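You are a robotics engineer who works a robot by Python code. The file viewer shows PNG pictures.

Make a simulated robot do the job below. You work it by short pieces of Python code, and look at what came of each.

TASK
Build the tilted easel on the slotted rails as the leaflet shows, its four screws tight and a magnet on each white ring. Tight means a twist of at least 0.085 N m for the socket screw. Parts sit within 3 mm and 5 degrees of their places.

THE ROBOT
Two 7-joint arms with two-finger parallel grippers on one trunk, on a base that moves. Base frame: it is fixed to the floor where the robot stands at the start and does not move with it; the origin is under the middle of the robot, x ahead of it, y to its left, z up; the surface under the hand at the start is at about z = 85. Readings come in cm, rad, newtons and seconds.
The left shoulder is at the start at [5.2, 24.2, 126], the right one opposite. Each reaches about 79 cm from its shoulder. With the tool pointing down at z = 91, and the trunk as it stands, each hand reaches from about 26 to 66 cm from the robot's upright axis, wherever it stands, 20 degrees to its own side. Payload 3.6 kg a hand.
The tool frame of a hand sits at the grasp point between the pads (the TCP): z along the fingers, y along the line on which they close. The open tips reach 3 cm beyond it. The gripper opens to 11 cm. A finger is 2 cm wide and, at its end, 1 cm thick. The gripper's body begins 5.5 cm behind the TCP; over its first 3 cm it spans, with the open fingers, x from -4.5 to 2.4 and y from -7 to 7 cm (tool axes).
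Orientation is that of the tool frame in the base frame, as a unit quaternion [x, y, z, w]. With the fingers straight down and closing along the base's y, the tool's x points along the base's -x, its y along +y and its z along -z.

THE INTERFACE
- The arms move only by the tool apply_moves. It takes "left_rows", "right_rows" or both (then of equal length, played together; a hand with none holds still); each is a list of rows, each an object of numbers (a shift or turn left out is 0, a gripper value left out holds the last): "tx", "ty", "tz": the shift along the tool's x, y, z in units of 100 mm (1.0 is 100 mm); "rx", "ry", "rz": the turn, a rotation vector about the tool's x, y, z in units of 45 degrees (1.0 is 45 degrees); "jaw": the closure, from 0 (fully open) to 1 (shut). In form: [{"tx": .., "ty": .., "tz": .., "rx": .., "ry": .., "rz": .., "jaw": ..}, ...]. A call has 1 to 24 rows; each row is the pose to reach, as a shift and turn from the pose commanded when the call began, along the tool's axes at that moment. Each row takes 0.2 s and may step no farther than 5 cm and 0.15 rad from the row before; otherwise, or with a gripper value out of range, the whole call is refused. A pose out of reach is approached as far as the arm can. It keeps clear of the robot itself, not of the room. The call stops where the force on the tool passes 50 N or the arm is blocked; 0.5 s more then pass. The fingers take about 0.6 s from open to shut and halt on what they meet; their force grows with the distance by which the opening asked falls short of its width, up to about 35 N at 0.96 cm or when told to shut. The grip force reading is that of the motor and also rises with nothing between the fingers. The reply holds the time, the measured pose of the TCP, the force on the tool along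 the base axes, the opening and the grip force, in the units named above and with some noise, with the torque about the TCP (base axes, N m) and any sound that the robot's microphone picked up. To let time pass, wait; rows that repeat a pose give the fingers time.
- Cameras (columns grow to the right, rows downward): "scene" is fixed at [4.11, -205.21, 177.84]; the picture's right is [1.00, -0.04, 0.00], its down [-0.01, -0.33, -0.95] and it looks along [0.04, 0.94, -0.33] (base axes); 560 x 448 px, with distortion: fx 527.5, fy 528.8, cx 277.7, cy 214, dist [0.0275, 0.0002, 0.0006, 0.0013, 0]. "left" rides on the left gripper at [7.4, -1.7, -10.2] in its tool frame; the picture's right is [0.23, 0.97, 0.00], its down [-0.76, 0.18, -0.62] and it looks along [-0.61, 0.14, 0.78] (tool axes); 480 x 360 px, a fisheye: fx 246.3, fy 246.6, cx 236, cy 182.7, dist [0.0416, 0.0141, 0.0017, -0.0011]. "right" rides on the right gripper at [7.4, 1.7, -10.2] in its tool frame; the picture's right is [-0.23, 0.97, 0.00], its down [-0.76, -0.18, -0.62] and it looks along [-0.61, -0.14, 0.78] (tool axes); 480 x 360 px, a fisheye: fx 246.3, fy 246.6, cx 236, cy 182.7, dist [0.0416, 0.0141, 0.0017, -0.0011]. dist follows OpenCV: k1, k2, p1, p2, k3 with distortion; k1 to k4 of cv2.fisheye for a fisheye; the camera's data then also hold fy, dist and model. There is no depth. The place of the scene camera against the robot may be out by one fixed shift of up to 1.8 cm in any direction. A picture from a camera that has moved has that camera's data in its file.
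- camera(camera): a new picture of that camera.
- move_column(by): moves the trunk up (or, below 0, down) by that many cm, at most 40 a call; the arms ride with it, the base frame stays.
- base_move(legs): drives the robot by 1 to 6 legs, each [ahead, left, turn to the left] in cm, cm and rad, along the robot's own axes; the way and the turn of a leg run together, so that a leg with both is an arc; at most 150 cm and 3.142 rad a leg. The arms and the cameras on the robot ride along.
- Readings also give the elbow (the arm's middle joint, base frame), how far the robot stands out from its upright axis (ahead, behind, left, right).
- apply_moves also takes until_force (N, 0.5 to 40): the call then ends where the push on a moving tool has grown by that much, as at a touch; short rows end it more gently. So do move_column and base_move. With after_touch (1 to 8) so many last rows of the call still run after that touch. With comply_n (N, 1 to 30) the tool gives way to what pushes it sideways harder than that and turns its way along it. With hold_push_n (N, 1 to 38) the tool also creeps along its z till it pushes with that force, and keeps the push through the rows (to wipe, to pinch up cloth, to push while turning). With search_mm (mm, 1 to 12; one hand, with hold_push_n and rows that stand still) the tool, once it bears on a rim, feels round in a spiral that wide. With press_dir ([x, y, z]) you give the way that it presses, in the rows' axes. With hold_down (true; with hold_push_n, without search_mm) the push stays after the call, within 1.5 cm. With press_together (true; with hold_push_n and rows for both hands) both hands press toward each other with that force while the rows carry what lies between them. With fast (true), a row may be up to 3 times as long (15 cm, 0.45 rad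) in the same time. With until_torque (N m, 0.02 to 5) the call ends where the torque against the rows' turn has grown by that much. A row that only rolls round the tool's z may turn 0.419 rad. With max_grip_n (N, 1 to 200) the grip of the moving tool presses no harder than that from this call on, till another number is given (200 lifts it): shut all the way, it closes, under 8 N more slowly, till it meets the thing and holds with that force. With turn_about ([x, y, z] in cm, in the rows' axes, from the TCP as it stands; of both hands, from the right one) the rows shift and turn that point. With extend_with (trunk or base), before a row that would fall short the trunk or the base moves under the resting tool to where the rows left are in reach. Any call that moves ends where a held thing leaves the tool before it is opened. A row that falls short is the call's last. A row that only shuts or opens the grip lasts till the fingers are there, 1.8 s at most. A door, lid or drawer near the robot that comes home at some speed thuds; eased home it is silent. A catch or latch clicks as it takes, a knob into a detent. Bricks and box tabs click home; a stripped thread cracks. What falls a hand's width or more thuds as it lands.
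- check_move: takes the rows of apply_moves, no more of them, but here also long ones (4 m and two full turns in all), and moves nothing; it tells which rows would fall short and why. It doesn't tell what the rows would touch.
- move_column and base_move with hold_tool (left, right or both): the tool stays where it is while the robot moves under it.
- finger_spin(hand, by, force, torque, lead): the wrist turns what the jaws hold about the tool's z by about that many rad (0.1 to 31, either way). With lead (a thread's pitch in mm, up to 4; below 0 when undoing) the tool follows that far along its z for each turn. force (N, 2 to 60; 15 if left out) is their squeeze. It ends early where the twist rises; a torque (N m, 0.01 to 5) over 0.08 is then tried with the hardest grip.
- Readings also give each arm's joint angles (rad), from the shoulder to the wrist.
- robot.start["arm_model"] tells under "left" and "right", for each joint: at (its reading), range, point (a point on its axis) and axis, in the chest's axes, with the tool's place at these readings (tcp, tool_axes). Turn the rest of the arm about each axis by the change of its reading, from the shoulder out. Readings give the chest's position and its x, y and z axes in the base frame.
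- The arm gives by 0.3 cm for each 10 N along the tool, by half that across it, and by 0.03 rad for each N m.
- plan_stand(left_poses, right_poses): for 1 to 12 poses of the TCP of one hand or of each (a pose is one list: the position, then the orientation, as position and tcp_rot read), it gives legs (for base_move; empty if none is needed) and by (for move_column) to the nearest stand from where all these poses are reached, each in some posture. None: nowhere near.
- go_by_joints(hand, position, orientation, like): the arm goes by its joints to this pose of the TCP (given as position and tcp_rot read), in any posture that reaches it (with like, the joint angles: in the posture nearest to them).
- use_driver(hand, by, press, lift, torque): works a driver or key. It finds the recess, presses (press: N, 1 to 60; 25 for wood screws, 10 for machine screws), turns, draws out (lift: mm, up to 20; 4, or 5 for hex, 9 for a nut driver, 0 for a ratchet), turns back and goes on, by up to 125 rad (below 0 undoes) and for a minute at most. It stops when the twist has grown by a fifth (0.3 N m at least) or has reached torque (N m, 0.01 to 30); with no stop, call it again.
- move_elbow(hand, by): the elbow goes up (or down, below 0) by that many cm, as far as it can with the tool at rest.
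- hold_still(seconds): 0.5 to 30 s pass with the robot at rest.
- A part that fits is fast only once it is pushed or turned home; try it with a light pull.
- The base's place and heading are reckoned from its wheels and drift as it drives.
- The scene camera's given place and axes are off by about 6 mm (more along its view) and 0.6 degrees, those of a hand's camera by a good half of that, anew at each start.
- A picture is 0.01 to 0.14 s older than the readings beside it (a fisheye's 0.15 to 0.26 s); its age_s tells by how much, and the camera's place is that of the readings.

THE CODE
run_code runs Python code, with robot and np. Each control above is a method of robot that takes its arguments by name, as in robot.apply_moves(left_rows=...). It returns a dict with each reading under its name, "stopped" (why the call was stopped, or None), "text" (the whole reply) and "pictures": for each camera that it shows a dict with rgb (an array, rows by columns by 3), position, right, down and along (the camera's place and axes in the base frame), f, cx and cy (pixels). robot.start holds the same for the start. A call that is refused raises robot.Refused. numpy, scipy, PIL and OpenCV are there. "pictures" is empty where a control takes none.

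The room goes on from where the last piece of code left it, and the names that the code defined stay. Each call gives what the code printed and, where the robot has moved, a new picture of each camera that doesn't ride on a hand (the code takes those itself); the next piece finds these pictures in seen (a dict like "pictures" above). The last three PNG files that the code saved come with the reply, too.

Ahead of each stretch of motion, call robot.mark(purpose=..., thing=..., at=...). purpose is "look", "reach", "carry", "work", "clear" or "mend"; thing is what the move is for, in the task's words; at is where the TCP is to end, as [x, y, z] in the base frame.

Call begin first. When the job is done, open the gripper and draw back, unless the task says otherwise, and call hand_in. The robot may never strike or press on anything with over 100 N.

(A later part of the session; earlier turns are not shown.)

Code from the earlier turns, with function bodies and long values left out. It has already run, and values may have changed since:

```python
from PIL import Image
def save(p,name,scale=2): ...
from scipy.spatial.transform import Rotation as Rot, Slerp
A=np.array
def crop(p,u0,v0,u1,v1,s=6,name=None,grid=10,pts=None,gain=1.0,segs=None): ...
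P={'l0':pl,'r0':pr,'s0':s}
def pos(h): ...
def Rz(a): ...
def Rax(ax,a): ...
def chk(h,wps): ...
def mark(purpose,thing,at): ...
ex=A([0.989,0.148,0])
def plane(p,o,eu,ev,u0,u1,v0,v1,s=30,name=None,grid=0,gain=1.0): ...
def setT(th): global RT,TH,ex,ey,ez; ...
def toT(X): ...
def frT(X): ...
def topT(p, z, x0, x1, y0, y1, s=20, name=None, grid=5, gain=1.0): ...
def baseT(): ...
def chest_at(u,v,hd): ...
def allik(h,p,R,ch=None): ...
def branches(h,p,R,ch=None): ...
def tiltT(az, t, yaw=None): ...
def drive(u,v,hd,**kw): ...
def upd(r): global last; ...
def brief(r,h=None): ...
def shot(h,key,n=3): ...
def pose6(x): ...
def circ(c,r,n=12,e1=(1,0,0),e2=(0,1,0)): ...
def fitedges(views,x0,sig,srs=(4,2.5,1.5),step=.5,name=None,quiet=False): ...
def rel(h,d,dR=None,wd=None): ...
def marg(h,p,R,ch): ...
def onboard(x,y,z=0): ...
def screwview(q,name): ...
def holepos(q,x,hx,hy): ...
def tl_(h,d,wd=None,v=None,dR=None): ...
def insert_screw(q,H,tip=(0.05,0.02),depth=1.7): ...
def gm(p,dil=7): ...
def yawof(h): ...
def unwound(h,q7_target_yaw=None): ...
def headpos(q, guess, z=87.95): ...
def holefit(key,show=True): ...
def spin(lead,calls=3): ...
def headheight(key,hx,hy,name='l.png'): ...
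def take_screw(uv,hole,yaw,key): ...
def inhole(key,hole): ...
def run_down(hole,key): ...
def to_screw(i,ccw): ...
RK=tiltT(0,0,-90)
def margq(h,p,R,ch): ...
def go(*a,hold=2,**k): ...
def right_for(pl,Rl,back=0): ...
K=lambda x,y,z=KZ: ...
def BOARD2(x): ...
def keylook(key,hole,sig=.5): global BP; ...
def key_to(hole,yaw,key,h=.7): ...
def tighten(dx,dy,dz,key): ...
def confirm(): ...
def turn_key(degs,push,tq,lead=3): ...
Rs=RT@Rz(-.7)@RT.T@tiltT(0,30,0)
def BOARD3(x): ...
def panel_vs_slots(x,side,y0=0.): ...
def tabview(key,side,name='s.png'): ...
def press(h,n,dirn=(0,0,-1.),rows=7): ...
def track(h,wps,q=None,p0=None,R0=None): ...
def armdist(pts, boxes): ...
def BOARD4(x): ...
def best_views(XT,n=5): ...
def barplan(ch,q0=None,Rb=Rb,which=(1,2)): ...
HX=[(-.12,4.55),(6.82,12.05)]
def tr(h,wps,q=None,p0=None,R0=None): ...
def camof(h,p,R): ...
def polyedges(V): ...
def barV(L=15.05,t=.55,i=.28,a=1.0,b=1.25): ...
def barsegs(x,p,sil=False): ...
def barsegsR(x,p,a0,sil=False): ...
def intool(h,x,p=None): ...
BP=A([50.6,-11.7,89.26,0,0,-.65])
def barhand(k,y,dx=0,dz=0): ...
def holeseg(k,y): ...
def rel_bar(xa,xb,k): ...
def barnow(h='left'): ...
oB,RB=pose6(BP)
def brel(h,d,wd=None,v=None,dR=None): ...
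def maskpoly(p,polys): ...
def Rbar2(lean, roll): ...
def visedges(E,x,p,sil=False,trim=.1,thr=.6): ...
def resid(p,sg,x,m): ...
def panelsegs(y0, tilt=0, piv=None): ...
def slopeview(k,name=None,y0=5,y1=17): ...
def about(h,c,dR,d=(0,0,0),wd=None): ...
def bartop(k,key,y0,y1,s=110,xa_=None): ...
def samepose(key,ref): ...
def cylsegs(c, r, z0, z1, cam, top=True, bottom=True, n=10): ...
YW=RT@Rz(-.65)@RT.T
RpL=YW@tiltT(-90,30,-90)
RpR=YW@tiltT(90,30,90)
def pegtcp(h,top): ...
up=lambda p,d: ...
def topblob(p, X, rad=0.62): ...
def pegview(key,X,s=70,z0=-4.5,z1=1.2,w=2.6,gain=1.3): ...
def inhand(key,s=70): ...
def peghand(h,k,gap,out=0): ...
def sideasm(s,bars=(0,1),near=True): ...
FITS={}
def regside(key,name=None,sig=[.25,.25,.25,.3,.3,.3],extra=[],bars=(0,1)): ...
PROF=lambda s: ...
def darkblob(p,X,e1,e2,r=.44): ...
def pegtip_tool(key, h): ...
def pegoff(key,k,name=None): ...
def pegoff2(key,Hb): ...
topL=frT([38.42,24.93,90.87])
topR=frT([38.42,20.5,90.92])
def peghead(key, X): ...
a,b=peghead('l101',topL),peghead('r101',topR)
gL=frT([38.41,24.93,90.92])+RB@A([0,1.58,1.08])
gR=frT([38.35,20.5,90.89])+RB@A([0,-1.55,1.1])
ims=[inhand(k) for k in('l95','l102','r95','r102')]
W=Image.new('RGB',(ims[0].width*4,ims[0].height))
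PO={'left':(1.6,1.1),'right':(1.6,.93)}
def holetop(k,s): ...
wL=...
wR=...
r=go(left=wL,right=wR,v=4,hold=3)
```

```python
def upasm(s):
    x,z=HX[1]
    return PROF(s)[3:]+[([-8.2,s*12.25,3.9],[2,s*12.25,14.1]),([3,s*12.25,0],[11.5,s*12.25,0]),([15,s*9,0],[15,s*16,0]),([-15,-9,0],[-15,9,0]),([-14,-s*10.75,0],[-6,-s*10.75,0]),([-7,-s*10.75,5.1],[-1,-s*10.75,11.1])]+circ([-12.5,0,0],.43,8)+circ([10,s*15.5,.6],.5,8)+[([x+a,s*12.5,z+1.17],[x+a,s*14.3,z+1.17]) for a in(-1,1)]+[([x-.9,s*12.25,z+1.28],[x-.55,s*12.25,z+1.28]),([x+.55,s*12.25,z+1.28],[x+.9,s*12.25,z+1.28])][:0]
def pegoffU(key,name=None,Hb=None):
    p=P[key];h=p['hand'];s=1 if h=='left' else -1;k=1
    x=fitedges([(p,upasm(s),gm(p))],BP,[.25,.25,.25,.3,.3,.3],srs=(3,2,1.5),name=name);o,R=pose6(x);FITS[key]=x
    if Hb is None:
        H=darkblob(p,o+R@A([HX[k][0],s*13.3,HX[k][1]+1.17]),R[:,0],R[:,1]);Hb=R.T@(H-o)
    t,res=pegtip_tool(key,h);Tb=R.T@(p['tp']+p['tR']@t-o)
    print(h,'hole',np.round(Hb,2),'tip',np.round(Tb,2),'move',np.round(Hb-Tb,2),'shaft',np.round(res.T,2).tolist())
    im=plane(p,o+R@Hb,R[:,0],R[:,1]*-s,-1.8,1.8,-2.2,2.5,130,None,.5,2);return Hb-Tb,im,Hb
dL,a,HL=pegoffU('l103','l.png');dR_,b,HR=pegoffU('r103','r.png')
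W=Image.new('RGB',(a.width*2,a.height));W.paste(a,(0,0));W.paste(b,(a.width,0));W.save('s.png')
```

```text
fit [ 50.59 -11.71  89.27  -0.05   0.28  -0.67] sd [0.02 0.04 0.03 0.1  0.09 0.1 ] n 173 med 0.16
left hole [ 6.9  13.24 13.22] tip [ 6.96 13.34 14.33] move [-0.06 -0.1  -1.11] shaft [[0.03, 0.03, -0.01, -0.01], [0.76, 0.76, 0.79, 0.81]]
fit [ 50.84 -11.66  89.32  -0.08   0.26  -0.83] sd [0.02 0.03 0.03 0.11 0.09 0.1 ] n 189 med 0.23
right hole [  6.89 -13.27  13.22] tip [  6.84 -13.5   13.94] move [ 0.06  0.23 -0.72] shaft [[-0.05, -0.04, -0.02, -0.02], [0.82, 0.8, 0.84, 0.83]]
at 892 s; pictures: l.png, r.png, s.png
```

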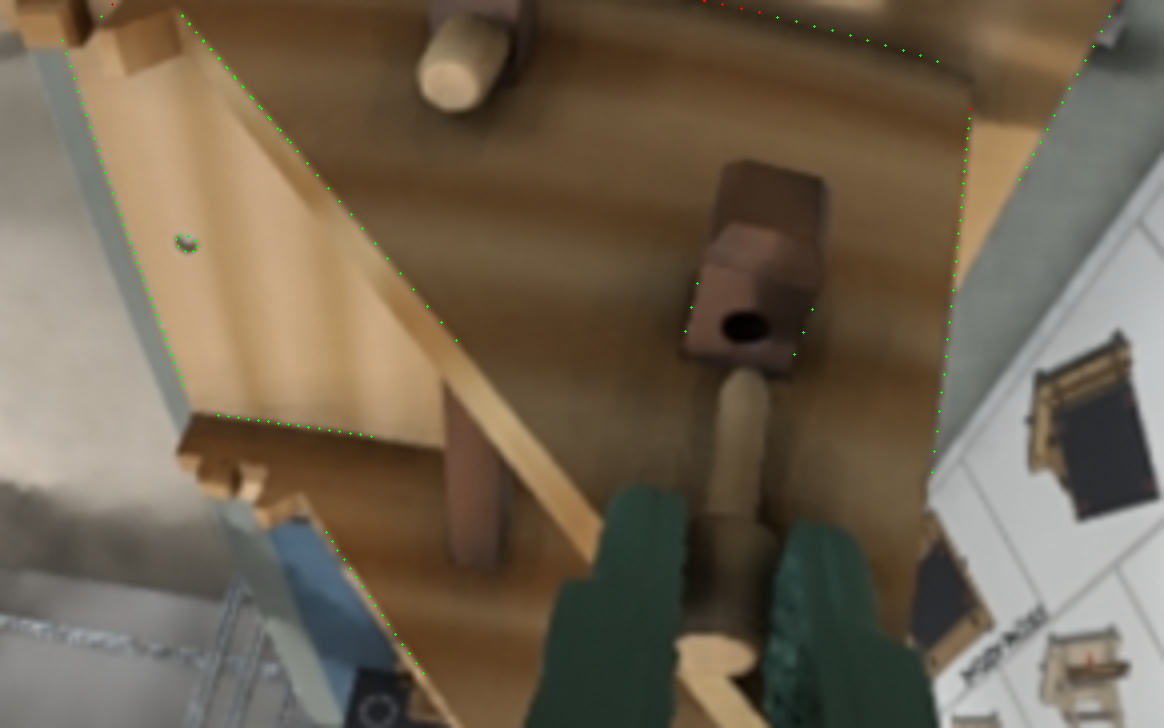

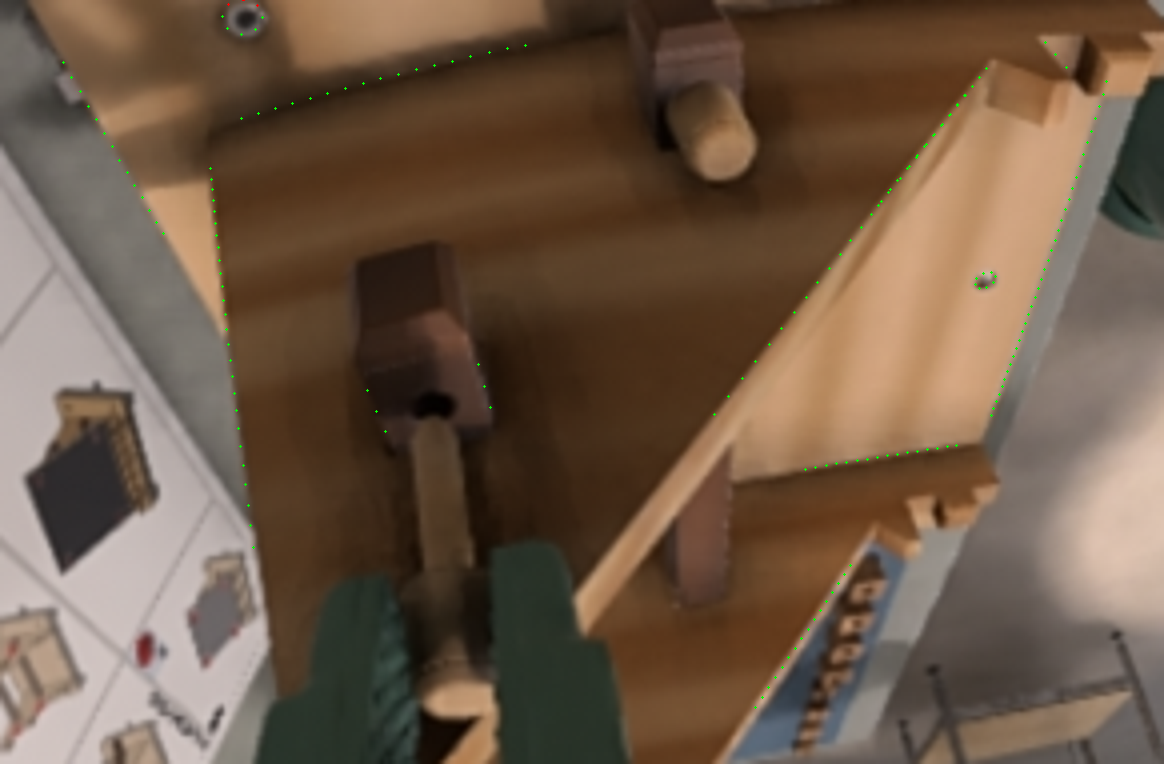

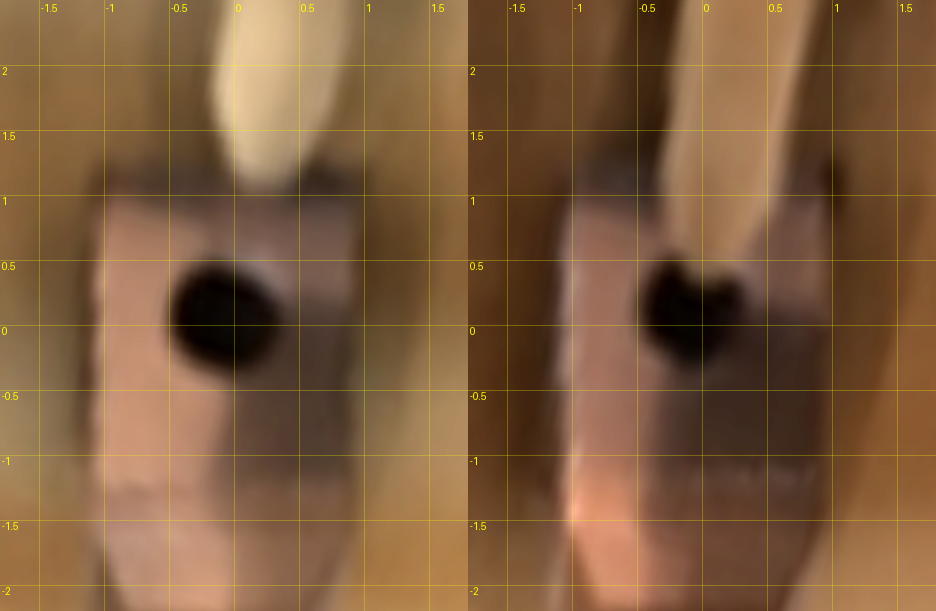

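```python
HL=A([6.83,13.19,13.22]);HR=A([6.82,-13.14,13.22]);PO['left']=(1.7,1.05)
r=go(left=[brel('left',[-.13,-.04,-.85])],right=[brel('right',[-.01,.36,-.45])],v=.3,hold=3,ease=False)
shot('left','l104',6);shot('right','r104',6)
dL,a,_=pegoffU('l104',None,HL);dR_,b,_=pegoffU('r104',None,HR)
W=Image.new('RGB',(a.width*2,a.height));W.paste(a,(0,0));W.paste(b,(a.width,0));W.save('s.png')
```

```text
t=893.0 stop=None
 l T[ 57.69   3.29 109.24] z=[ 0.001 -0.504 -0.864] y=[ 1.    -0.006  0.005] F=[-0.6 -0.6 -0.7] M=[0.01 0.02 0.  ] w=1.44 g=34.7 q=[ 1.18  0.09 -0.77  1.3   1.91 -2.07 -0.05]
 r T[ 57.36 -26.4  109.16] z=[ 0.007  0.5   -0.866] y=[-1.     0.015  0.001] F=[ 0.1 -0.6  0.6] M=[-0.02  0.03  0.  ] w=1.45 g=34.9 q=[ 1.11  1.03 -0.83  1.58  2.34 -1.87 -0.39] 
  err left [0.09 0.13 0.05] 0.1 deg
  err right [-0.13  0.09  0.02] 0.0 deg
fit [ 50.65 -11.6   89.25  -0.     0.33  -0.59] sd [0.02 0.04 0.03 0.1  0.09 0.1 ] n 180 med 0.18
left hole [ 6.83 13.19 13.22] tip [ 6.88 13.23 13.59] move [-0.05 -0.04 -0.37] shaft [[0.04, 0.03, 0.01, 0.01], [0.81, 0.76, 0.81, 0.82]]
fit [ 50.8  -11.63  89.3   -0.12   0.26  -0.81] sd [0.02 0.03 0.03 0.1  0.09 0.1 ] n 187 med 0.19
right hole [  6.82 -13.14  13.22] tip [  6.73 -13.1   13.53] move [ 0.09 -0.04 -0.31] shaft [[-0.06, -0.03, -0.02, -0.02], [0.82, 0.81, 0.83, 0.83]]
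at 893 s; pictures: scene, s.png
```

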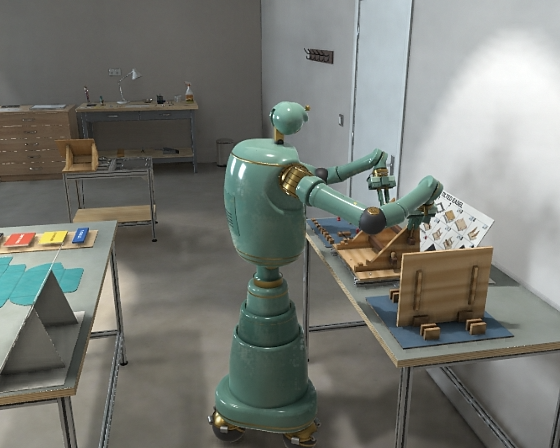

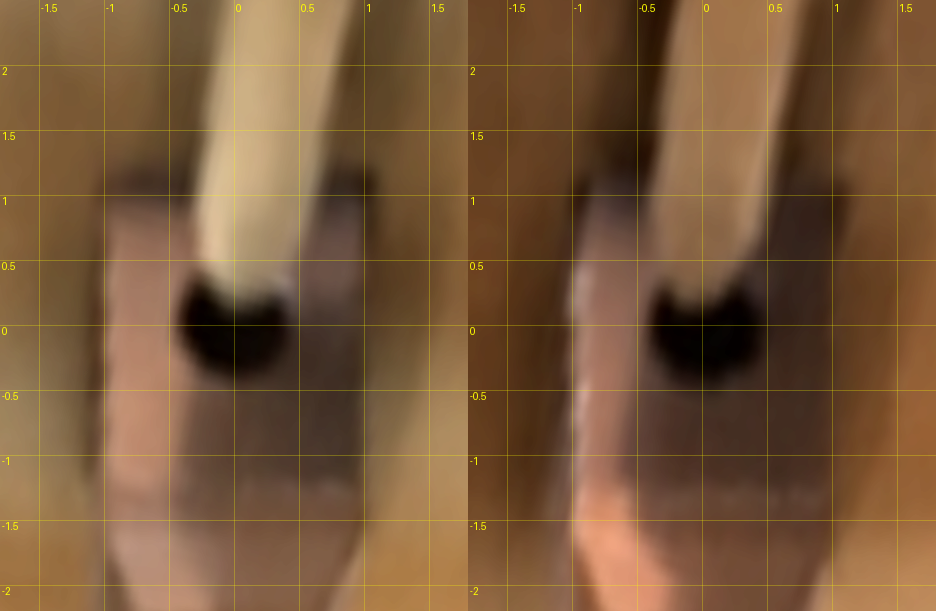

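```python
z0=pos('left')[2]
r=go(left=[brel('left',[-.04,0,-.9],None,.3),brel('left',[-.04,0,-3.95],None,.5)],until_force=5.5,ease=False,hold=1)
dn=z0-pos('left')[2];print('down',dn)
if dn>3.3:
    r=go(left=[brel('left',[0,0,.12],2.7)],hold=1,ease=False,quiet=True)
    shot('right','r105',6);dR_,b,_=pegoffU('r105',None,HR);b.save('s.png')
shot('left','l105',3);crop(P['l105'],180,70,300,210,6,'l.png',gain=1.5)
```

```text
t=895.9 stop=stopped in row 11 (left hand): the force on the tool changed by as much as was asked; the commanded pose now lies on the row's line, as far along as the tool got
 l T[ 57.52   3.16 105.45] z=[ 0.002 -0.504 -0.864] y=[ 1.    -0.008  0.006] F=[0.2 0.2 2.1] M=[-0.01  0.05 -0.01] w=1.44 g=35.1 q=[ 1.1   0.09 -0.77  1.29  1.82 -2.   -0.14] stopped in row 11 (left hand): the force on the tool changed by as much as was asked; the commanded pose now lies on the row's line, as far along as the tool got
  err left [-0.14 -0.13  0.16] 0.1 deg
down 3.7926756838110265
fit [ 50.79 -11.6   89.3   -0.17   0.31  -0.74] sd [0.02 0.03 0.03 0.11 0.1  0.1 ] n 188 med 0.22
right hole [  6.82 -13.14  13.22] tip [  6.72 -13.16  13.53] move [ 0.1   0.02 -0.31] shaft [[-0.06, -0.03, -0.02, -0.04], [0.82, 0.81, 0.83, 0.82]]
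at 897 s; pictures: scene, s.png, l.png
```

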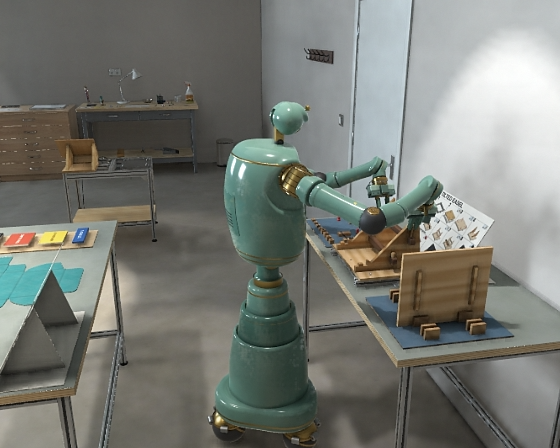

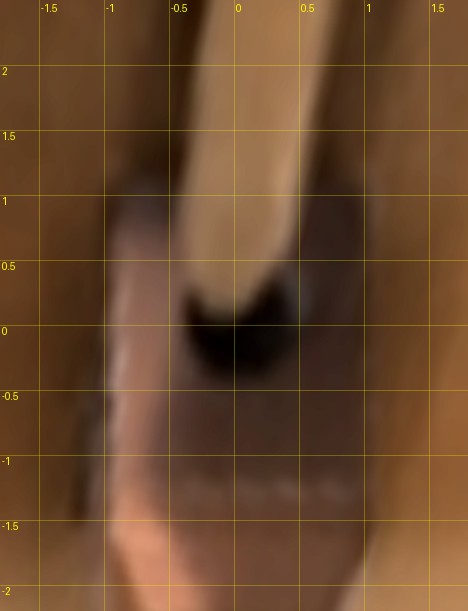

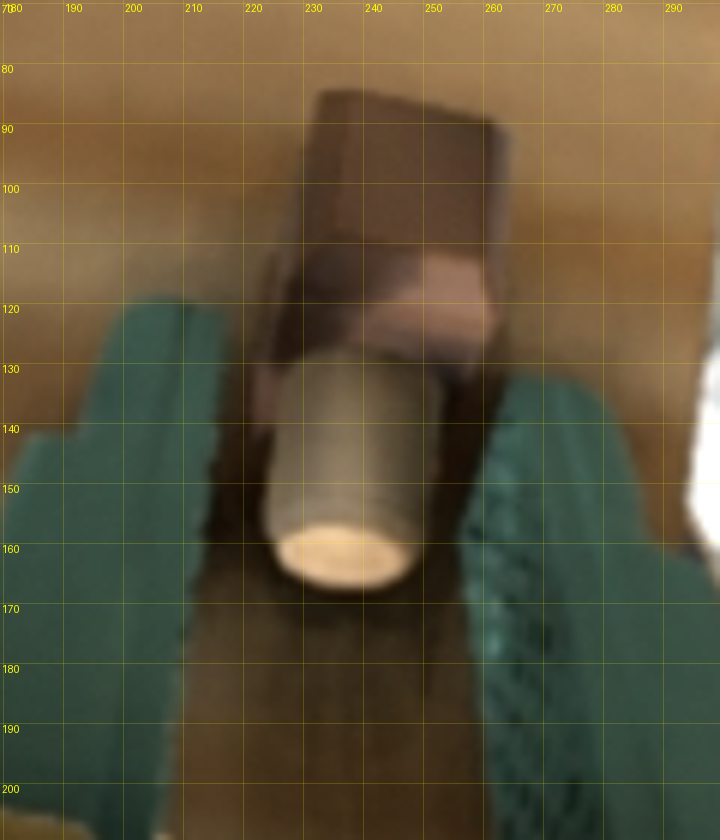

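```python
z0=pos('right')[2]
r=go(right=[brel('right',[.11,0,-.15],None,.15),brel('right',[.11,0,-.9],None,.3),brel('right',[.11,0,-3.95],None,.5)],until_force=5.5,ease=False,hold=1)
dn=z0-pos('right')[2];print('down',dn)
if dn>3.3: r=go(right=[brel('right',[0,0,.12],2.7)],hold=2,ease=False,quiet=True)
shot('right','r106',3);crop(P['r106'],175,80,295,220,6,'r.png',gain=1.6)
a=crop(P['l79'],270,70,400,180,6,gain=1.2);b=crop(P['r90'],335,35,480,110,6,gain=1.2);c=crop(P['l82'],60,20,160,130,6,gain=1.2)
W=Image.new('RGB',(1400,1110));W.paste(a,(0,0));W.paste(c,(790,0));W.paste(b,(0,660));W.save('s.png')
```

```text
t=899.3 stop=stopped in row 11 (right hand): the force on the tool changed by as much as was asked; the commanded pose now lies on the row's line, as far along as the tool got
 r T[ 57.4  -26.5  105.45] z=[ 0.008  0.499 -0.867] y=[-1.     0.015 -0.   ] F=[-0.8 -0.1  1.1] M=[0.03 0.04 0.02] w=1.45 g=35.3 q=[ 1.03  1.02 -0.82  1.57  2.27 -1.8  -0.48] stopped in row 11 (right hand): the force on the tool changed by as much as was asked; the commanded pose now lies on the row's line, as far along as the tool got
  err right [-0.06 -0.09  0.23] 0.1 deg
down 3.716535861722164
at 900 s; pictures: scene, r.png, s.png
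```

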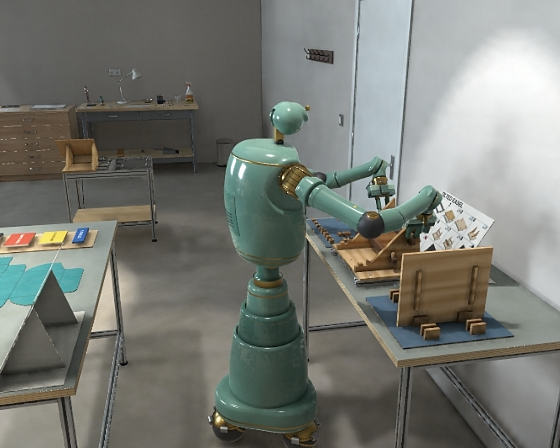

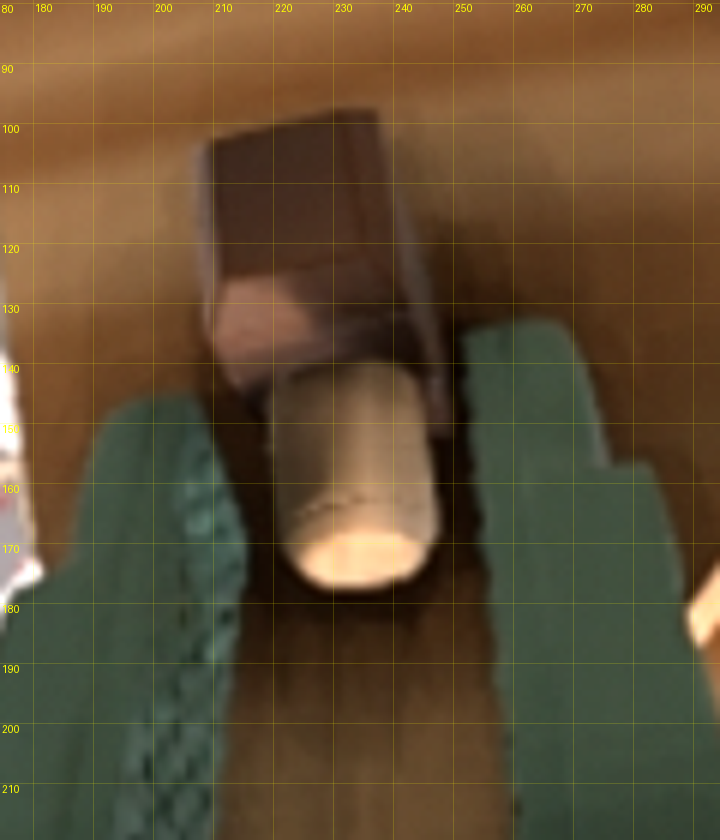

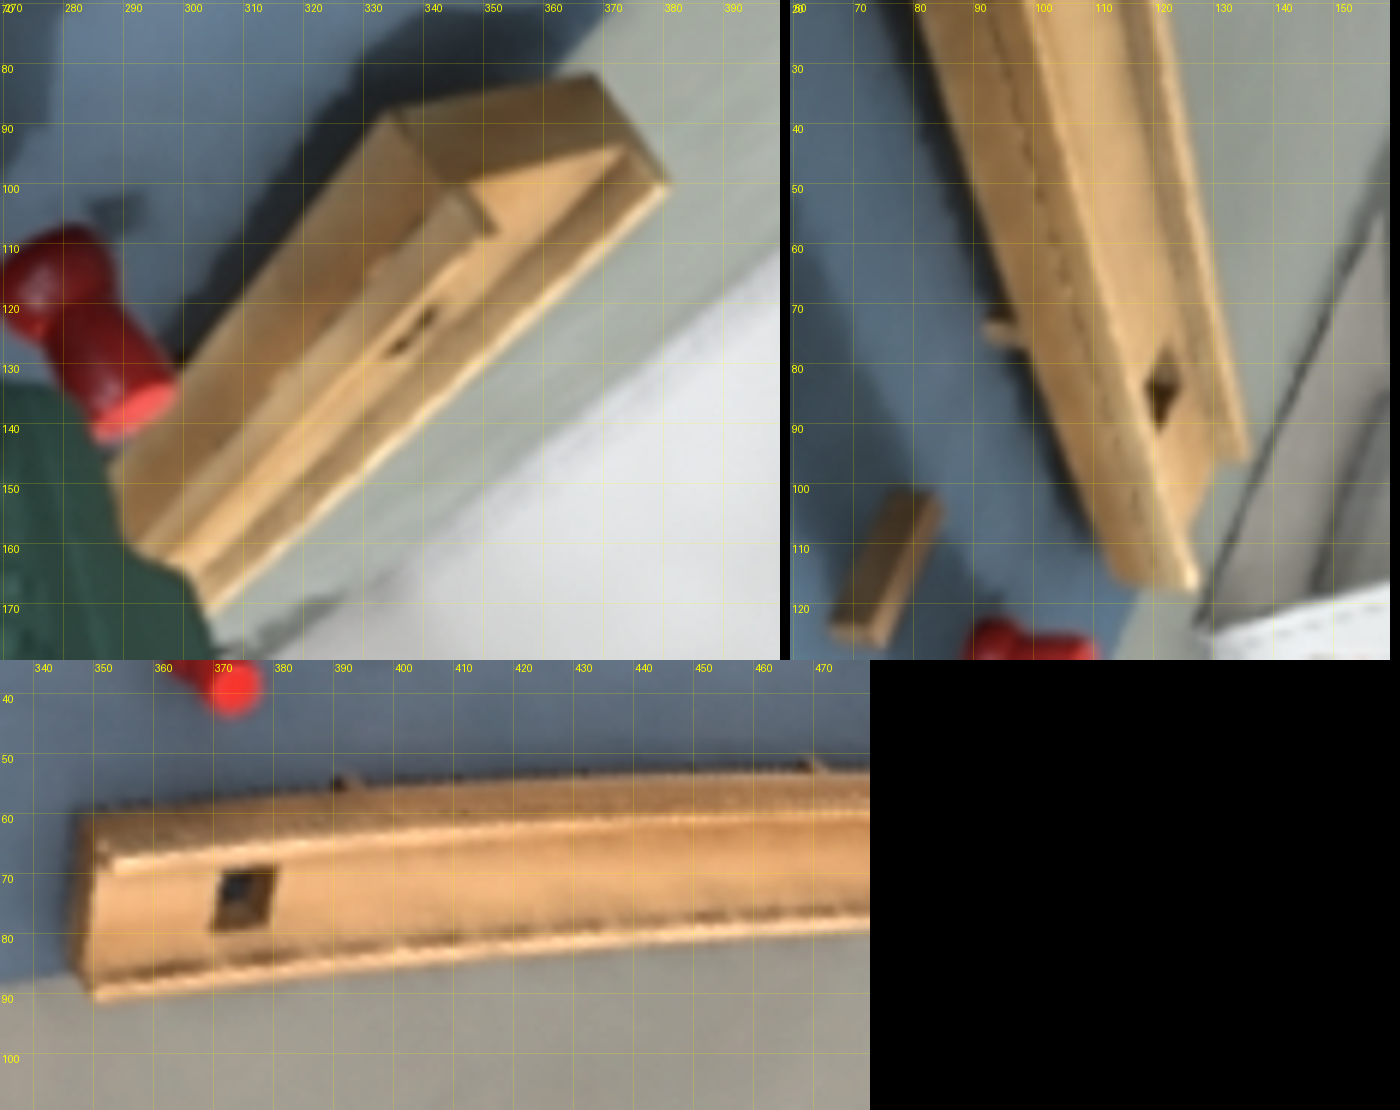

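```python
ims=[plane(P[k],frT([0,46.6,0]),ex,ez,65,75,84,92,70,None,.5,1.2) for k in('l78','l79')]
W=Image.new('RGB',(1400,560));W.paste(ims[0],(0,0));W.paste(ims[1],(700,0));W.save('s.png')
ims=[topT(P[k],87.65,64,76,13,49,38,None,1,1.1) for k in('r90','r84')]
W=Image.new('RGB',(ims[0].width,ims[0].height*2));W.paste(ims[0],(0,0));W.paste(ims[1],(0,ims[0].height));W.save('l.png')
a=crop(P['r86'],60,100,240,260,7,grid=0).rotate(180);a.save('r.png')
```

```text
at 900 s; pictures: s.png, l.png, r.png
```

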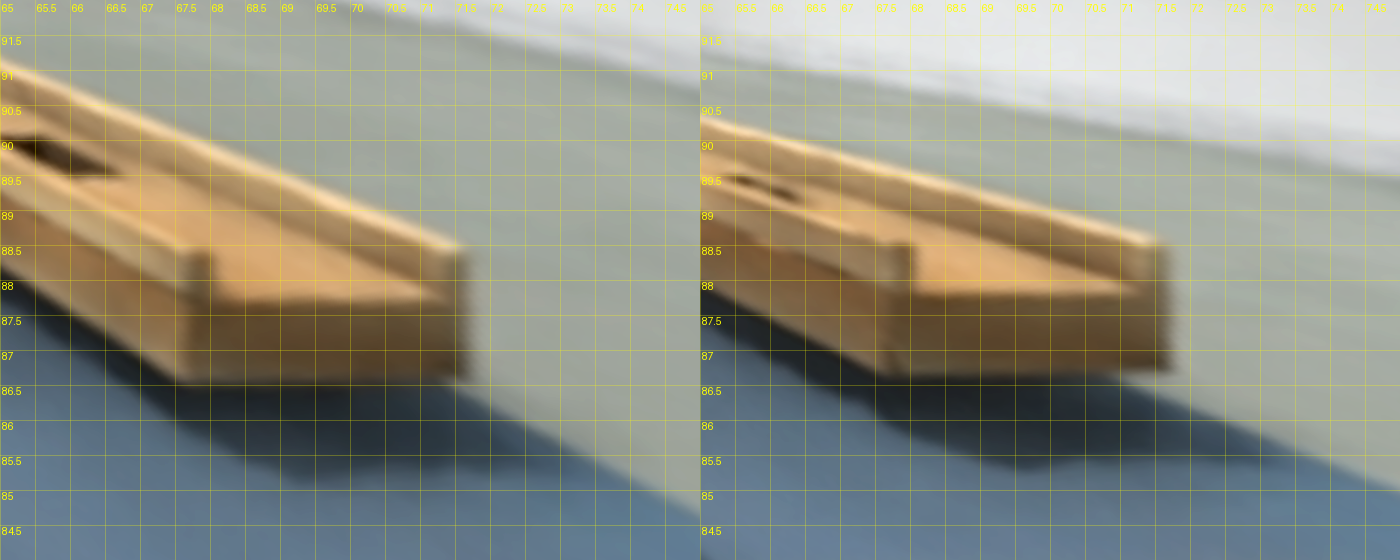

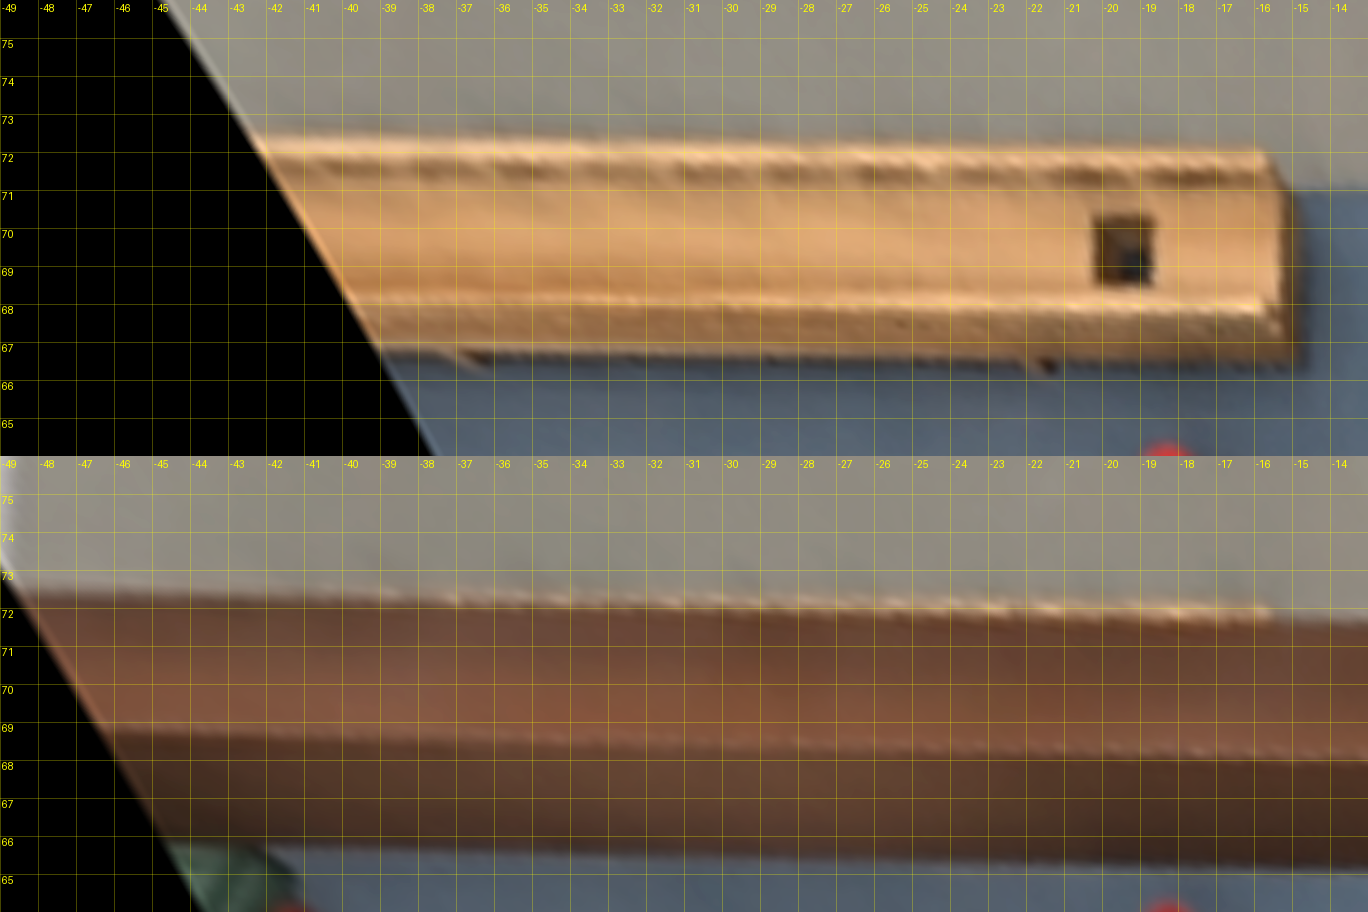

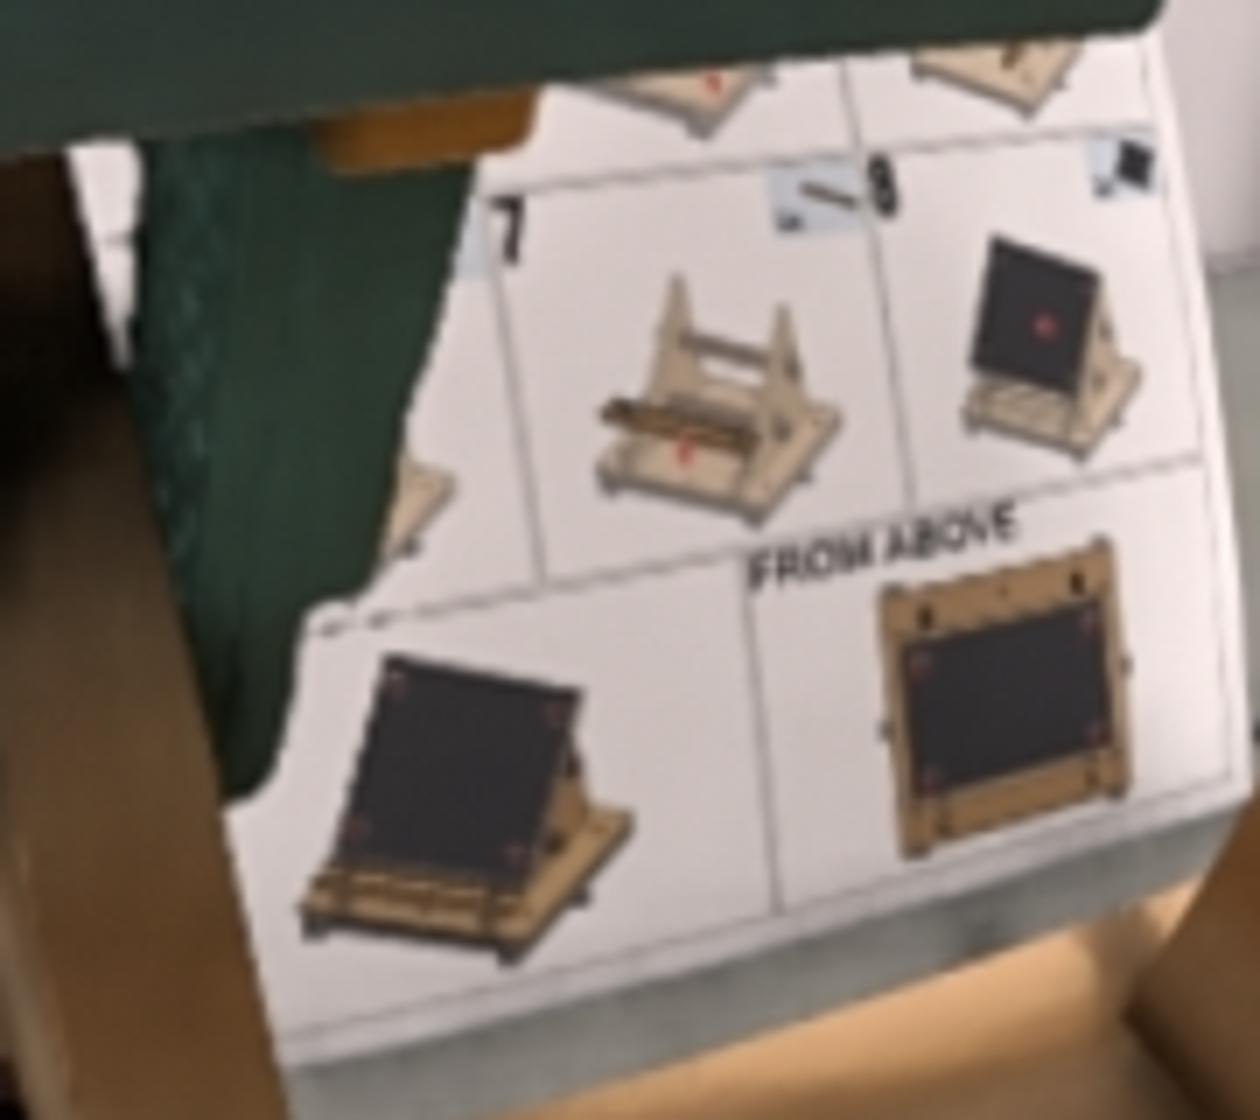

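```python
RKy=YW@RK
chk('left',[(frT([60,8,110]),RpL),(frT([69.6,31.1,96]),RKy),(frT([69.6,31.1,89.3]),RKy)])
def pq(p,R): return list(map(float,np.r_[frT(p),Rot.from_matrix(R).as_quat()]))
print(robot.plan_stand(left_poses=[pq([69.6,31.1,89.3],RKy),pq([37.9,-11.6,94.5],RKy)])['text'])
def Rboard(g): return RT@Rax([0,1,0],45)@Rz(90)@RT.T@tiltT(0,g,0)
print(np.round(RT.T@Rboard(30),2))
print(robot.plan_stand(left_poses=[pq([69.6,31.1,89.3],RKy),pq([37.9,-11.6,94.5],RKy)],right_poses=[pq([53.5,-59,110],Rs),pq([58.6,-12.4,110.2],Rboard(30))])['text'])
```

```text
left 6 rows: left hand would fall short: row 5, 6 (row 5: the arm is stretched; short by 6.3 cm and 0.122 rad; the last pose is in reach with the trunk moved by -20.0 cm; with extend_with the robot looks for a place from which the rows are in reach)
legs: [[7.5, 0.0, 0.0], [0.0, 0.0, -0.262]]
by: -10.0
[[-0.35 -0.71 -0.61]
 [-0.87  0.    0.5 ]
 [-0.35  0.71 -0.61]]
legs: [[7.5, 0.0, 0.0]]
by: -10.0
at 900 s; pictures: scene
```

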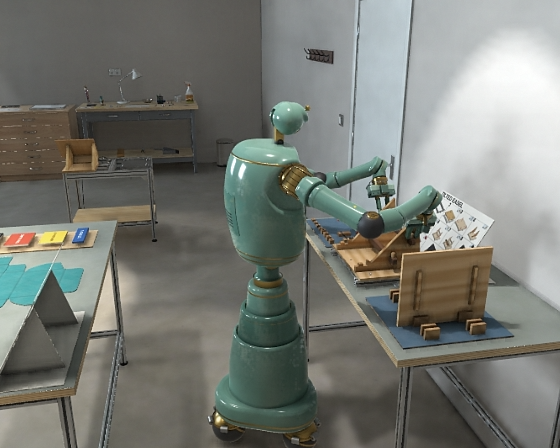

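```python
def mq(h,p,R,ch):
    o=[x for x in allik(h,frT(p),R,ch) if x[0][5]<0 and x[0][2]<0.4 and x[0][0]>0]
    if not o: return -1
    return max(min(x[1],x[0][3]-.35) for x in o)
keys=[('left',[69.6,31.1,89.3],RKy),('left',[37.9,-11.6,94.5],RKy),('right',[53.5,-59,110],Rs),('right',[53.5,-59,116],Rs),('right',[58.6,-12.4,110.2],Rboard(30))]
res=[]
for u in (9,11,13):
  for v in (-2,2,6):
    for hd in (-12,-6,0,6):
        ch=chest_at(u,v,hd);m=[mq(h,p,R,ch) for h,p,R in keys];res.append((min(m),u,v,hd,np.round(m,2)))
for x in sorted(res,key=lambda x:-x[0])[:12]: print(x)
```

```text
(np.float64(0.2869514391797551), 9, 2, -6, array([0.59, 0.3 , 1.07, 0.99, 0.29]))
(np.float64(0.2622943064613238), 9, -2, -6, array([0.54, 0.42, 0.91, 0.93, 0.26]))
(np.float64(0.24244362098816824), 13, 6, -12, array([1.03, 0.24, 0.97, 0.95, 0.26]))
(np.float64(0.23338695050660752), 13, -2, -12, array([0.97, 0.48, 0.85, 0.87, 0.23]))
(np.float64(0.23152658948047433), 13, 2, -12, array([1.01, 0.36, 1.01, 0.98, 0.23]))
(np.float64(0.2150237285620915), 11, 2, -6, array([0.74, 0.29, 1.  , 0.96, 0.22]))
(np.float64(0.20301692053369935), 11, -2, -6, array([0.7 , 0.41, 0.84, 0.86, 0.2 ]))
(np.float64(0.19540105677747072), 9, 2, 0, array([0.33, 0.2 , 0.99, 0.95, 0.2 ]))
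(np.float64(0.19468103596943165), 11, 2, -12, array([0.9 , 0.38, 1.08, 1.01, 0.19]))
(np.float64(0.19127920531653553), 9, -2, 0, array([0.26, 0.32, 0.84, 0.86, 0.19]))
(np.float64(0.188649707117432), 13, -2, -6, array([0.84, 0.39, 0.78, 0.8 , 0.19]))
(np.float64(0.17438498357562493), 11, 6, -12, array([0.92, 0.26, 0.89, 0.87, 0.17]))
at 900 s; pictures: none, as the robot has not moved
```

```python
ch=chest_at(10,-1,-5)
for g in (30,38,45):
  for yaw in (0,180):
    R0=tiltT(0,g,yaw);R1=RT@Rax([0,1,0],45)@Rz(90)@RT.T@R0
    print('g',g,'yaw',yaw,'pick');branches('right',frT([53.5,-59,110]),R0,ch);print('  place');branches('right',frT([58.6,-12.4,110.2]),R1,ch)
print('ledge place');branches('left',frT([37.9,-11.6,94.5]),RKy,ch)
print('ledge place, lean 25');branches('left',frT([37.9,-10.6,94.5]),YW@tiltT(-90,25,-90),ch)
print('ledge pick, lean 25');branches('left',frT([69.6,32.1,89.3]),YW@tiltT(-90,25,-90),ch)
print('ledge pick');branches('left',frT([69.6,31.1,89.3]),RKy,ch)
```

```text
g 30 yaw 0 pick
    j6+1 n=32 [2.06 0.06 2.   1.61 1.3  1.42 0.93] m=0.46 elbow [ 41. -32. 137.] ez range 107 146
    j6-1 n=17 [ 0.97  1.49 -0.83  1.61  1.88 -1.3   0.38] m=0.90 elbow [ 15. -56. 125.] ez range 107 138
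    j6-1 n=17 [ 2.06  0.06  2.    1.61 -1.03 -1.42 -1.4 ] m=0.46 elbow [ 41. -32. 137.] ez range 112 146
  place
    j6+1 n=10 [ 1.68  0.22 -1.86  0.81 -1.31  2.22  1.48] m=0.63 elbow [ 44. -32. 126.] ez range 119 132
    j6-1 n=4 [ 1.8   0.17 -2.21  0.81 -2.63 -2.14 -0.27] m=0.23 elbow [ 44. -31. 129.] ez range 128 132
g 30 yaw 180 pick
    j6+1 n=32 [ 0.97  1.49 -0.83  1.61 -1.99  1.3  -0.35] m=0.87 elbow [ 15. -56. 125.] ez range 107 146
    j6-1 n=16 [ 2.06  0.06  2.    1.61 -1.03 -1.42  1.74] m=0.46 elbow [ 41. -32. 137.] ez range 115 146
    j6-1 n=16 [ 0.63  0.67  0.43  1.61  1.61 -2.44 -2.58] m=0.42 elbow [ 26. -47. 108.] ez range 107 135
  place
    j6+1 n=10 [ 1.68  0.23 -1.86  0.81 -1.31  2.22 -1.66] m=0.63 elbow [ 44. -32. 127.] ez range 119 132
    j6-1 n=4 [ 1.85  0.12 -2.38  0.81 -2.49 -2.12  2.79] m=0.19 elbow [ 44. -30. 131.] ez range 128 132
g 38 yaw 0 pick
    j6+1 n=34 [2.05 0.08 2.01 1.68 1.45 1.49 0.77] m=0.48 elbow [ 41. -33. 137.] ez range 105 146
    j6-1 n=16 [ 0.16  1.62 -0.16  1.68  1.84 -0.95  0.27] m=0.83 elbow [ 13. -57. 128.] ez range 105 134
    j6-1 n=19 [-0.15  1.99 -0.22  1.68  2.2  -0.49 -0.03] m=0.58 elbow [ 16. -54. 137.] ez range 111 146
  place
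    j6+1 n=11 [ 1.61  0.33 -1.69  0.91 -1.28  2.08  1.63] m=0.73 elbow [ 43. -35. 125.] ez range 116 132
    j6-1 n=4 [ 1.82  0.24 -2.23  0.91 -2.62 -1.96 -0.38] m=0.24 elbow [ 43. -33. 130.] ez range 128 132
g 38 yaw 180 pick
    j6+1 n=34 [ 0.17  1.62 -0.17  1.68 -1.8   0.95 -0.23] m=0.83 elbow [ 13. -57. 128.] ez range 105 146
    j6-1 n=17 [ 2.05  0.08  2.01  1.68 -0.82 -1.49  1.63] m=0.48 elbow [ 41. -33. 137.] ez range 114 146
    j6-1 n=14 [ 0.46  0.76  0.44  1.68  1.57 -2.08 -2.73] m=0.27 elbow [ 21. -49. 107.] ez range 105 131
  place
    j6+1 n=11 [ 1.61  0.33 -1.69  0.91 -1.28  2.08 -1.51] m=0.73 elbow [ 43. -35. 125.] ez range 116 132
    j6-1 n=4 [ 1.82  0.24 -2.23  0.91 -2.62 -1.96  2.76] m=0.24 elbow [ 43. -33. 130.] ez range 128 132
g 45 yaw 0 pick
    j6+1 n=35 [2.04 0.09 2.02 1.73 1.56 1.57 0.63] m=0.50 elbow [ 42. -33. 137.] ez range 104 146
    j6-1 n=16 [ 0.46  0.63  0.57  1.73  1.48 -2.05  0.29] m=0.78 elbow [ 22. -46. 105.] ez range 104 134
    j6-1 n=21 [-0.06  1.96 -0.34  1.73  2.16 -0.31 -0.12] m=0.60 elbow [ 15. -55. 137.] ez range 110 146
  place
    j6+1 n=11 [ 1.51  0.4  -1.51  1.   -1.3   1.99  1.75] m=0.80 elbow [ 42. -37. 122.] ez range 113 131
    j6-1 n=3 [ 1.83  0.3  -2.25  1.   -2.6  -1.83 -0.48] m=0.26 elbow [ 43. -35. 130.] ez range 128 131
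g 45 yaw 180 pick
    j6+1 n=35 [ 0.31  1.72 -0.46  1.73 -1.63  0.62 -0.14] m=0.78 elbow [ 12. -56. 130.] ez range 104 146
    j6-1 n=20 [ 2.04  0.09  2.02  1.73 -0.65 -1.58  1.56] m=0.50 elbow [ 42. -33. 137.] ez range 110 146
    j6-1 n=13 [ 0.2   0.97  0.4   1.73  1.58 -1.59 -2.83] m=0.17 elbow [ 15. -52. 110.] ez range 104 130
  place
    j6+1 n=11 [ 1.51  0.4  -1.51  1.   -1.3   1.99 -1.39] m=0.80 elbow [ 42. -37. 122.] ez range 113 131
    j6-1 n=3 [ 1.83  0.3  -2.25  1.   -2.6  -1.83  2.66] m=0.26 elbow [ 43. -35. 130.] ez range 128 131
ledge place
    j6+1 n=3 [ 1.27 -0.04 -1.67  1.78 -2.58  1.92  2.87] m=0.13 elbow [ 45.  16. 114.] ez range 103 114
    j6+1 n=2 [ 1.99 -0.34 -2.25  1.78 -1.57  0.87 -2.95] m=0.05 elbow [ 44.   8. 134.] ez range 131 134
    j6-1 n=11 [ 1.14 -0.03 -1.56  1.78  1.79 -2.1   1.01] m=0.37 elbow [ 44.  17. 111.] ez range 103 134
ledge place, lean 25
    j6+1 n=6 [ 0.19 -0.14 -0.78  2.06  2.49  2.41  1.64] m=0.26 elbow [22. 16. 96.] ez range 96 110
    j6+1 n=7 [ 1.78  0.02 -2.2   2.06 -2.35  0.72 -2.48] m=0.37 elbow [ 48.  19. 129.] ez range 118 137
    j6-1 n=19 [ 0.53  0.12 -1.07  2.06  1.31 -2.08  0.55] m=0.45 elbow [32. 23. 99.] ez range 96 139
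ledge pick, lean 25
    j6+1 n=26 [ 1.09  0.65 -0.95  0.66 -2.09  1.66  0.98] m=0.63 elbow [ 42.  38. 114.] ez range 110 121
    j6-1 n=27 [ 0.94  0.42 -0.05  0.66  1.4  -2.02 -1.11] m=0.63 elbow [ 42.  33. 110.] ez range 110 121
ledge pick
    j6+1 n=26 [ 1.35  0.69 -1.65  0.95 -2.02  1.44  1.52] m=0.84 elbow [ 43.  38. 118.] ez range 106 125
    j6-1 n=29 [ 0.94  0.53 -0.62  0.95  1.41 -1.93 -0.75] m=0.92 elbow [ 41.  35. 110.] ez range 106 125
at 900 s; pictures: none, as the robot has not moved
```

```python
def mq2(h,p,R,ch,f):
    o=[x for x in allik(h,frT(p),R,ch) if f(x[0])]
    if not o: return -1
    return max(min(x[1],x[0][3]-.35) for x in o)
fneg=lambda q:q[5]<0 and q[4]>0 and q[2]<.5
for g in (30,38):
  res=[]
  for u in (6,10,13):
    for v in (-36,-28,-20,-10,0):
      for hd in (0,15,30,45):
        ch=chest_at(u,v,hd);m=[mq2('right',[53.5,-59,110],tiltT(0,g,0),ch,fneg),mq2('right',[58.6,-12.4,110.2],Rboard(g),ch,fneg)];res.append((round(min(m),2),u,v,hd,np.round(m,2)))
  print(g)
  for x in sorted(res,key=lambda x:-x[0])[:8]: print('  ',x)
```

```text
30
   (np.float64(0.23), 6, -20, 15, array([0.29, 0.23]))
   (np.float64(0.22), 13, -20, 0, array([0.22, 0.27]))
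   (np.float64(0.17), 6, -20, 30, array([0.2 , 0.17]))
   (np.float64(0.16), 10, -20, 0, array([0.32, 0.16]))
   (np.float64(0.16), 10, -20, 15, array([0.16, 0.24]))
   (np.float64(0.08), 13, -20, 15, array([0.08, 0.26]))
   (np.float64(0.08), 13, -10, 15, array([0.35, 0.08]))
   (np.float64(0.06), 10, -20, 30, array([0.06, 0.22]))
38
   (np.float64(0.24), 10, -20, 0, array([0.24, 0.31]))
   (np.float64(0.22), 6, -20, 15, array([0.22, 0.37]))
   (np.float64(0.17), 6, -10, 0, array([0.61, 0.17]))
   (np.float64(0.17), 13, -10, 15, array([0.28, 0.17]))
   (np.float64(0.16), 13, -10, 0, array([0.4 , 0.16]))
   (np.float64(0.15), 13, -20, 0, array([0.15, 0.35]))
   (np.float64(0.14), 10, -10, 0, array([0.48, 0.14]))
   (np.float64(0.14), 10, -10, 15, array([0.38, 0.14]))
at 900 s; pictures: none, as the robot has not moved
```

```python
ST=(10,-1,-5)
def predrive(p,R,st):
    b=baseT();D=Rz(b[2]-st[2]);return frT(A([b[0],b[1],0])+D@(A(p,float)-[st[0],st[1],0])),RT@D@RT.T@R
pL,RL=predrive([69.3,31.1,98],RKy,ST);pR,RR=predrive([40,-33.5,101.5],RpR,ST)
print(toT(pL),toT(pR))
wL=[brel('left',[0,1.5,2.4],2.9,1.5),(frT([57.5,14,107]),RpL,4.0),(pL,RL,5.6)]
wR=[brel('right',[0,-1.5,2.4],2.9,1.5),(frT([52,-30,107]),RpR,5.0),(pR,RR,6.0)]
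chk('left',wL);chk('right',wR)
mark('reach','ledge',frT([69.6,31.1,89.2]))
r=go(left=wL,right=wR,v=4.5,hold=0)
r=drive(*ST)
r=upd(robot.hold_still(seconds=.5))
shot('left','l107',5);shot('right','r107',5);save(P['l107'],'l.png');save(P['r107'],'r.png')
```

```text
[57.273 42.439 98.   ] [ 40.57 -26.5  101.5 ]
left 7 rows: every row is in reach
right 5 rows: every row is in reach
t=903.1 stop=None
 l T[57.36 42.38 98.2 ] z=[-0.002  0.001 -1.   ] y=[ 0.985  0.175 -0.002] F=[-0.2  0.   0.1] M=[-0.01  0.01  0.02] w=5.63 g=0.2 q=[ 1.04  0.63 -0.69  1.15  1.7  -2.2  -0.48]
 r T[ 40.48 -26.49 101.64] z=[-0.087  0.494 -0.865] y=[-0.985 -0.174 -0.   ] F=[-0.6 -0.3  0.2] M=[0.01 0.03 0.01] w=5.96 g=0.1 q=[ 0.63  1.47 -0.8   2.17  2.2  -1.34 -0.73] 
  err left [ 0.09 -0.06  0.2 ] 0.1 deg
  err right [-0.09  0.01  0.14] 0.1 deg
t=904.4 stop=None
 l T[69.14 31.11 98.06] z=[-0.003  0.001 -1.   ] y=[ 1.    -0.013 -0.003] F=[-0.   0.5  0.9] M=[-0.01  0.   -0.03] w=5.63 g=0.0 q=[ 1.04  0.63 -0.69  1.15  1.7  -2.2  -0.48]
 r T[ 39.81 -33.39 101.61] z=[ 0.008  0.5   -0.866] y=[-1.     0.012 -0.003] F=[ 1.   0.3 -0.4] M=[ 0.01 -0.01 -0.01] w=5.96 g=0.0 q=[ 0.63  1.47 -0.8   2.17  2.2  -1.34 -0.73] 
base [ 9.934 -0.763 -4.651]
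at 905 s; pictures: scene, l.png, r.png
```

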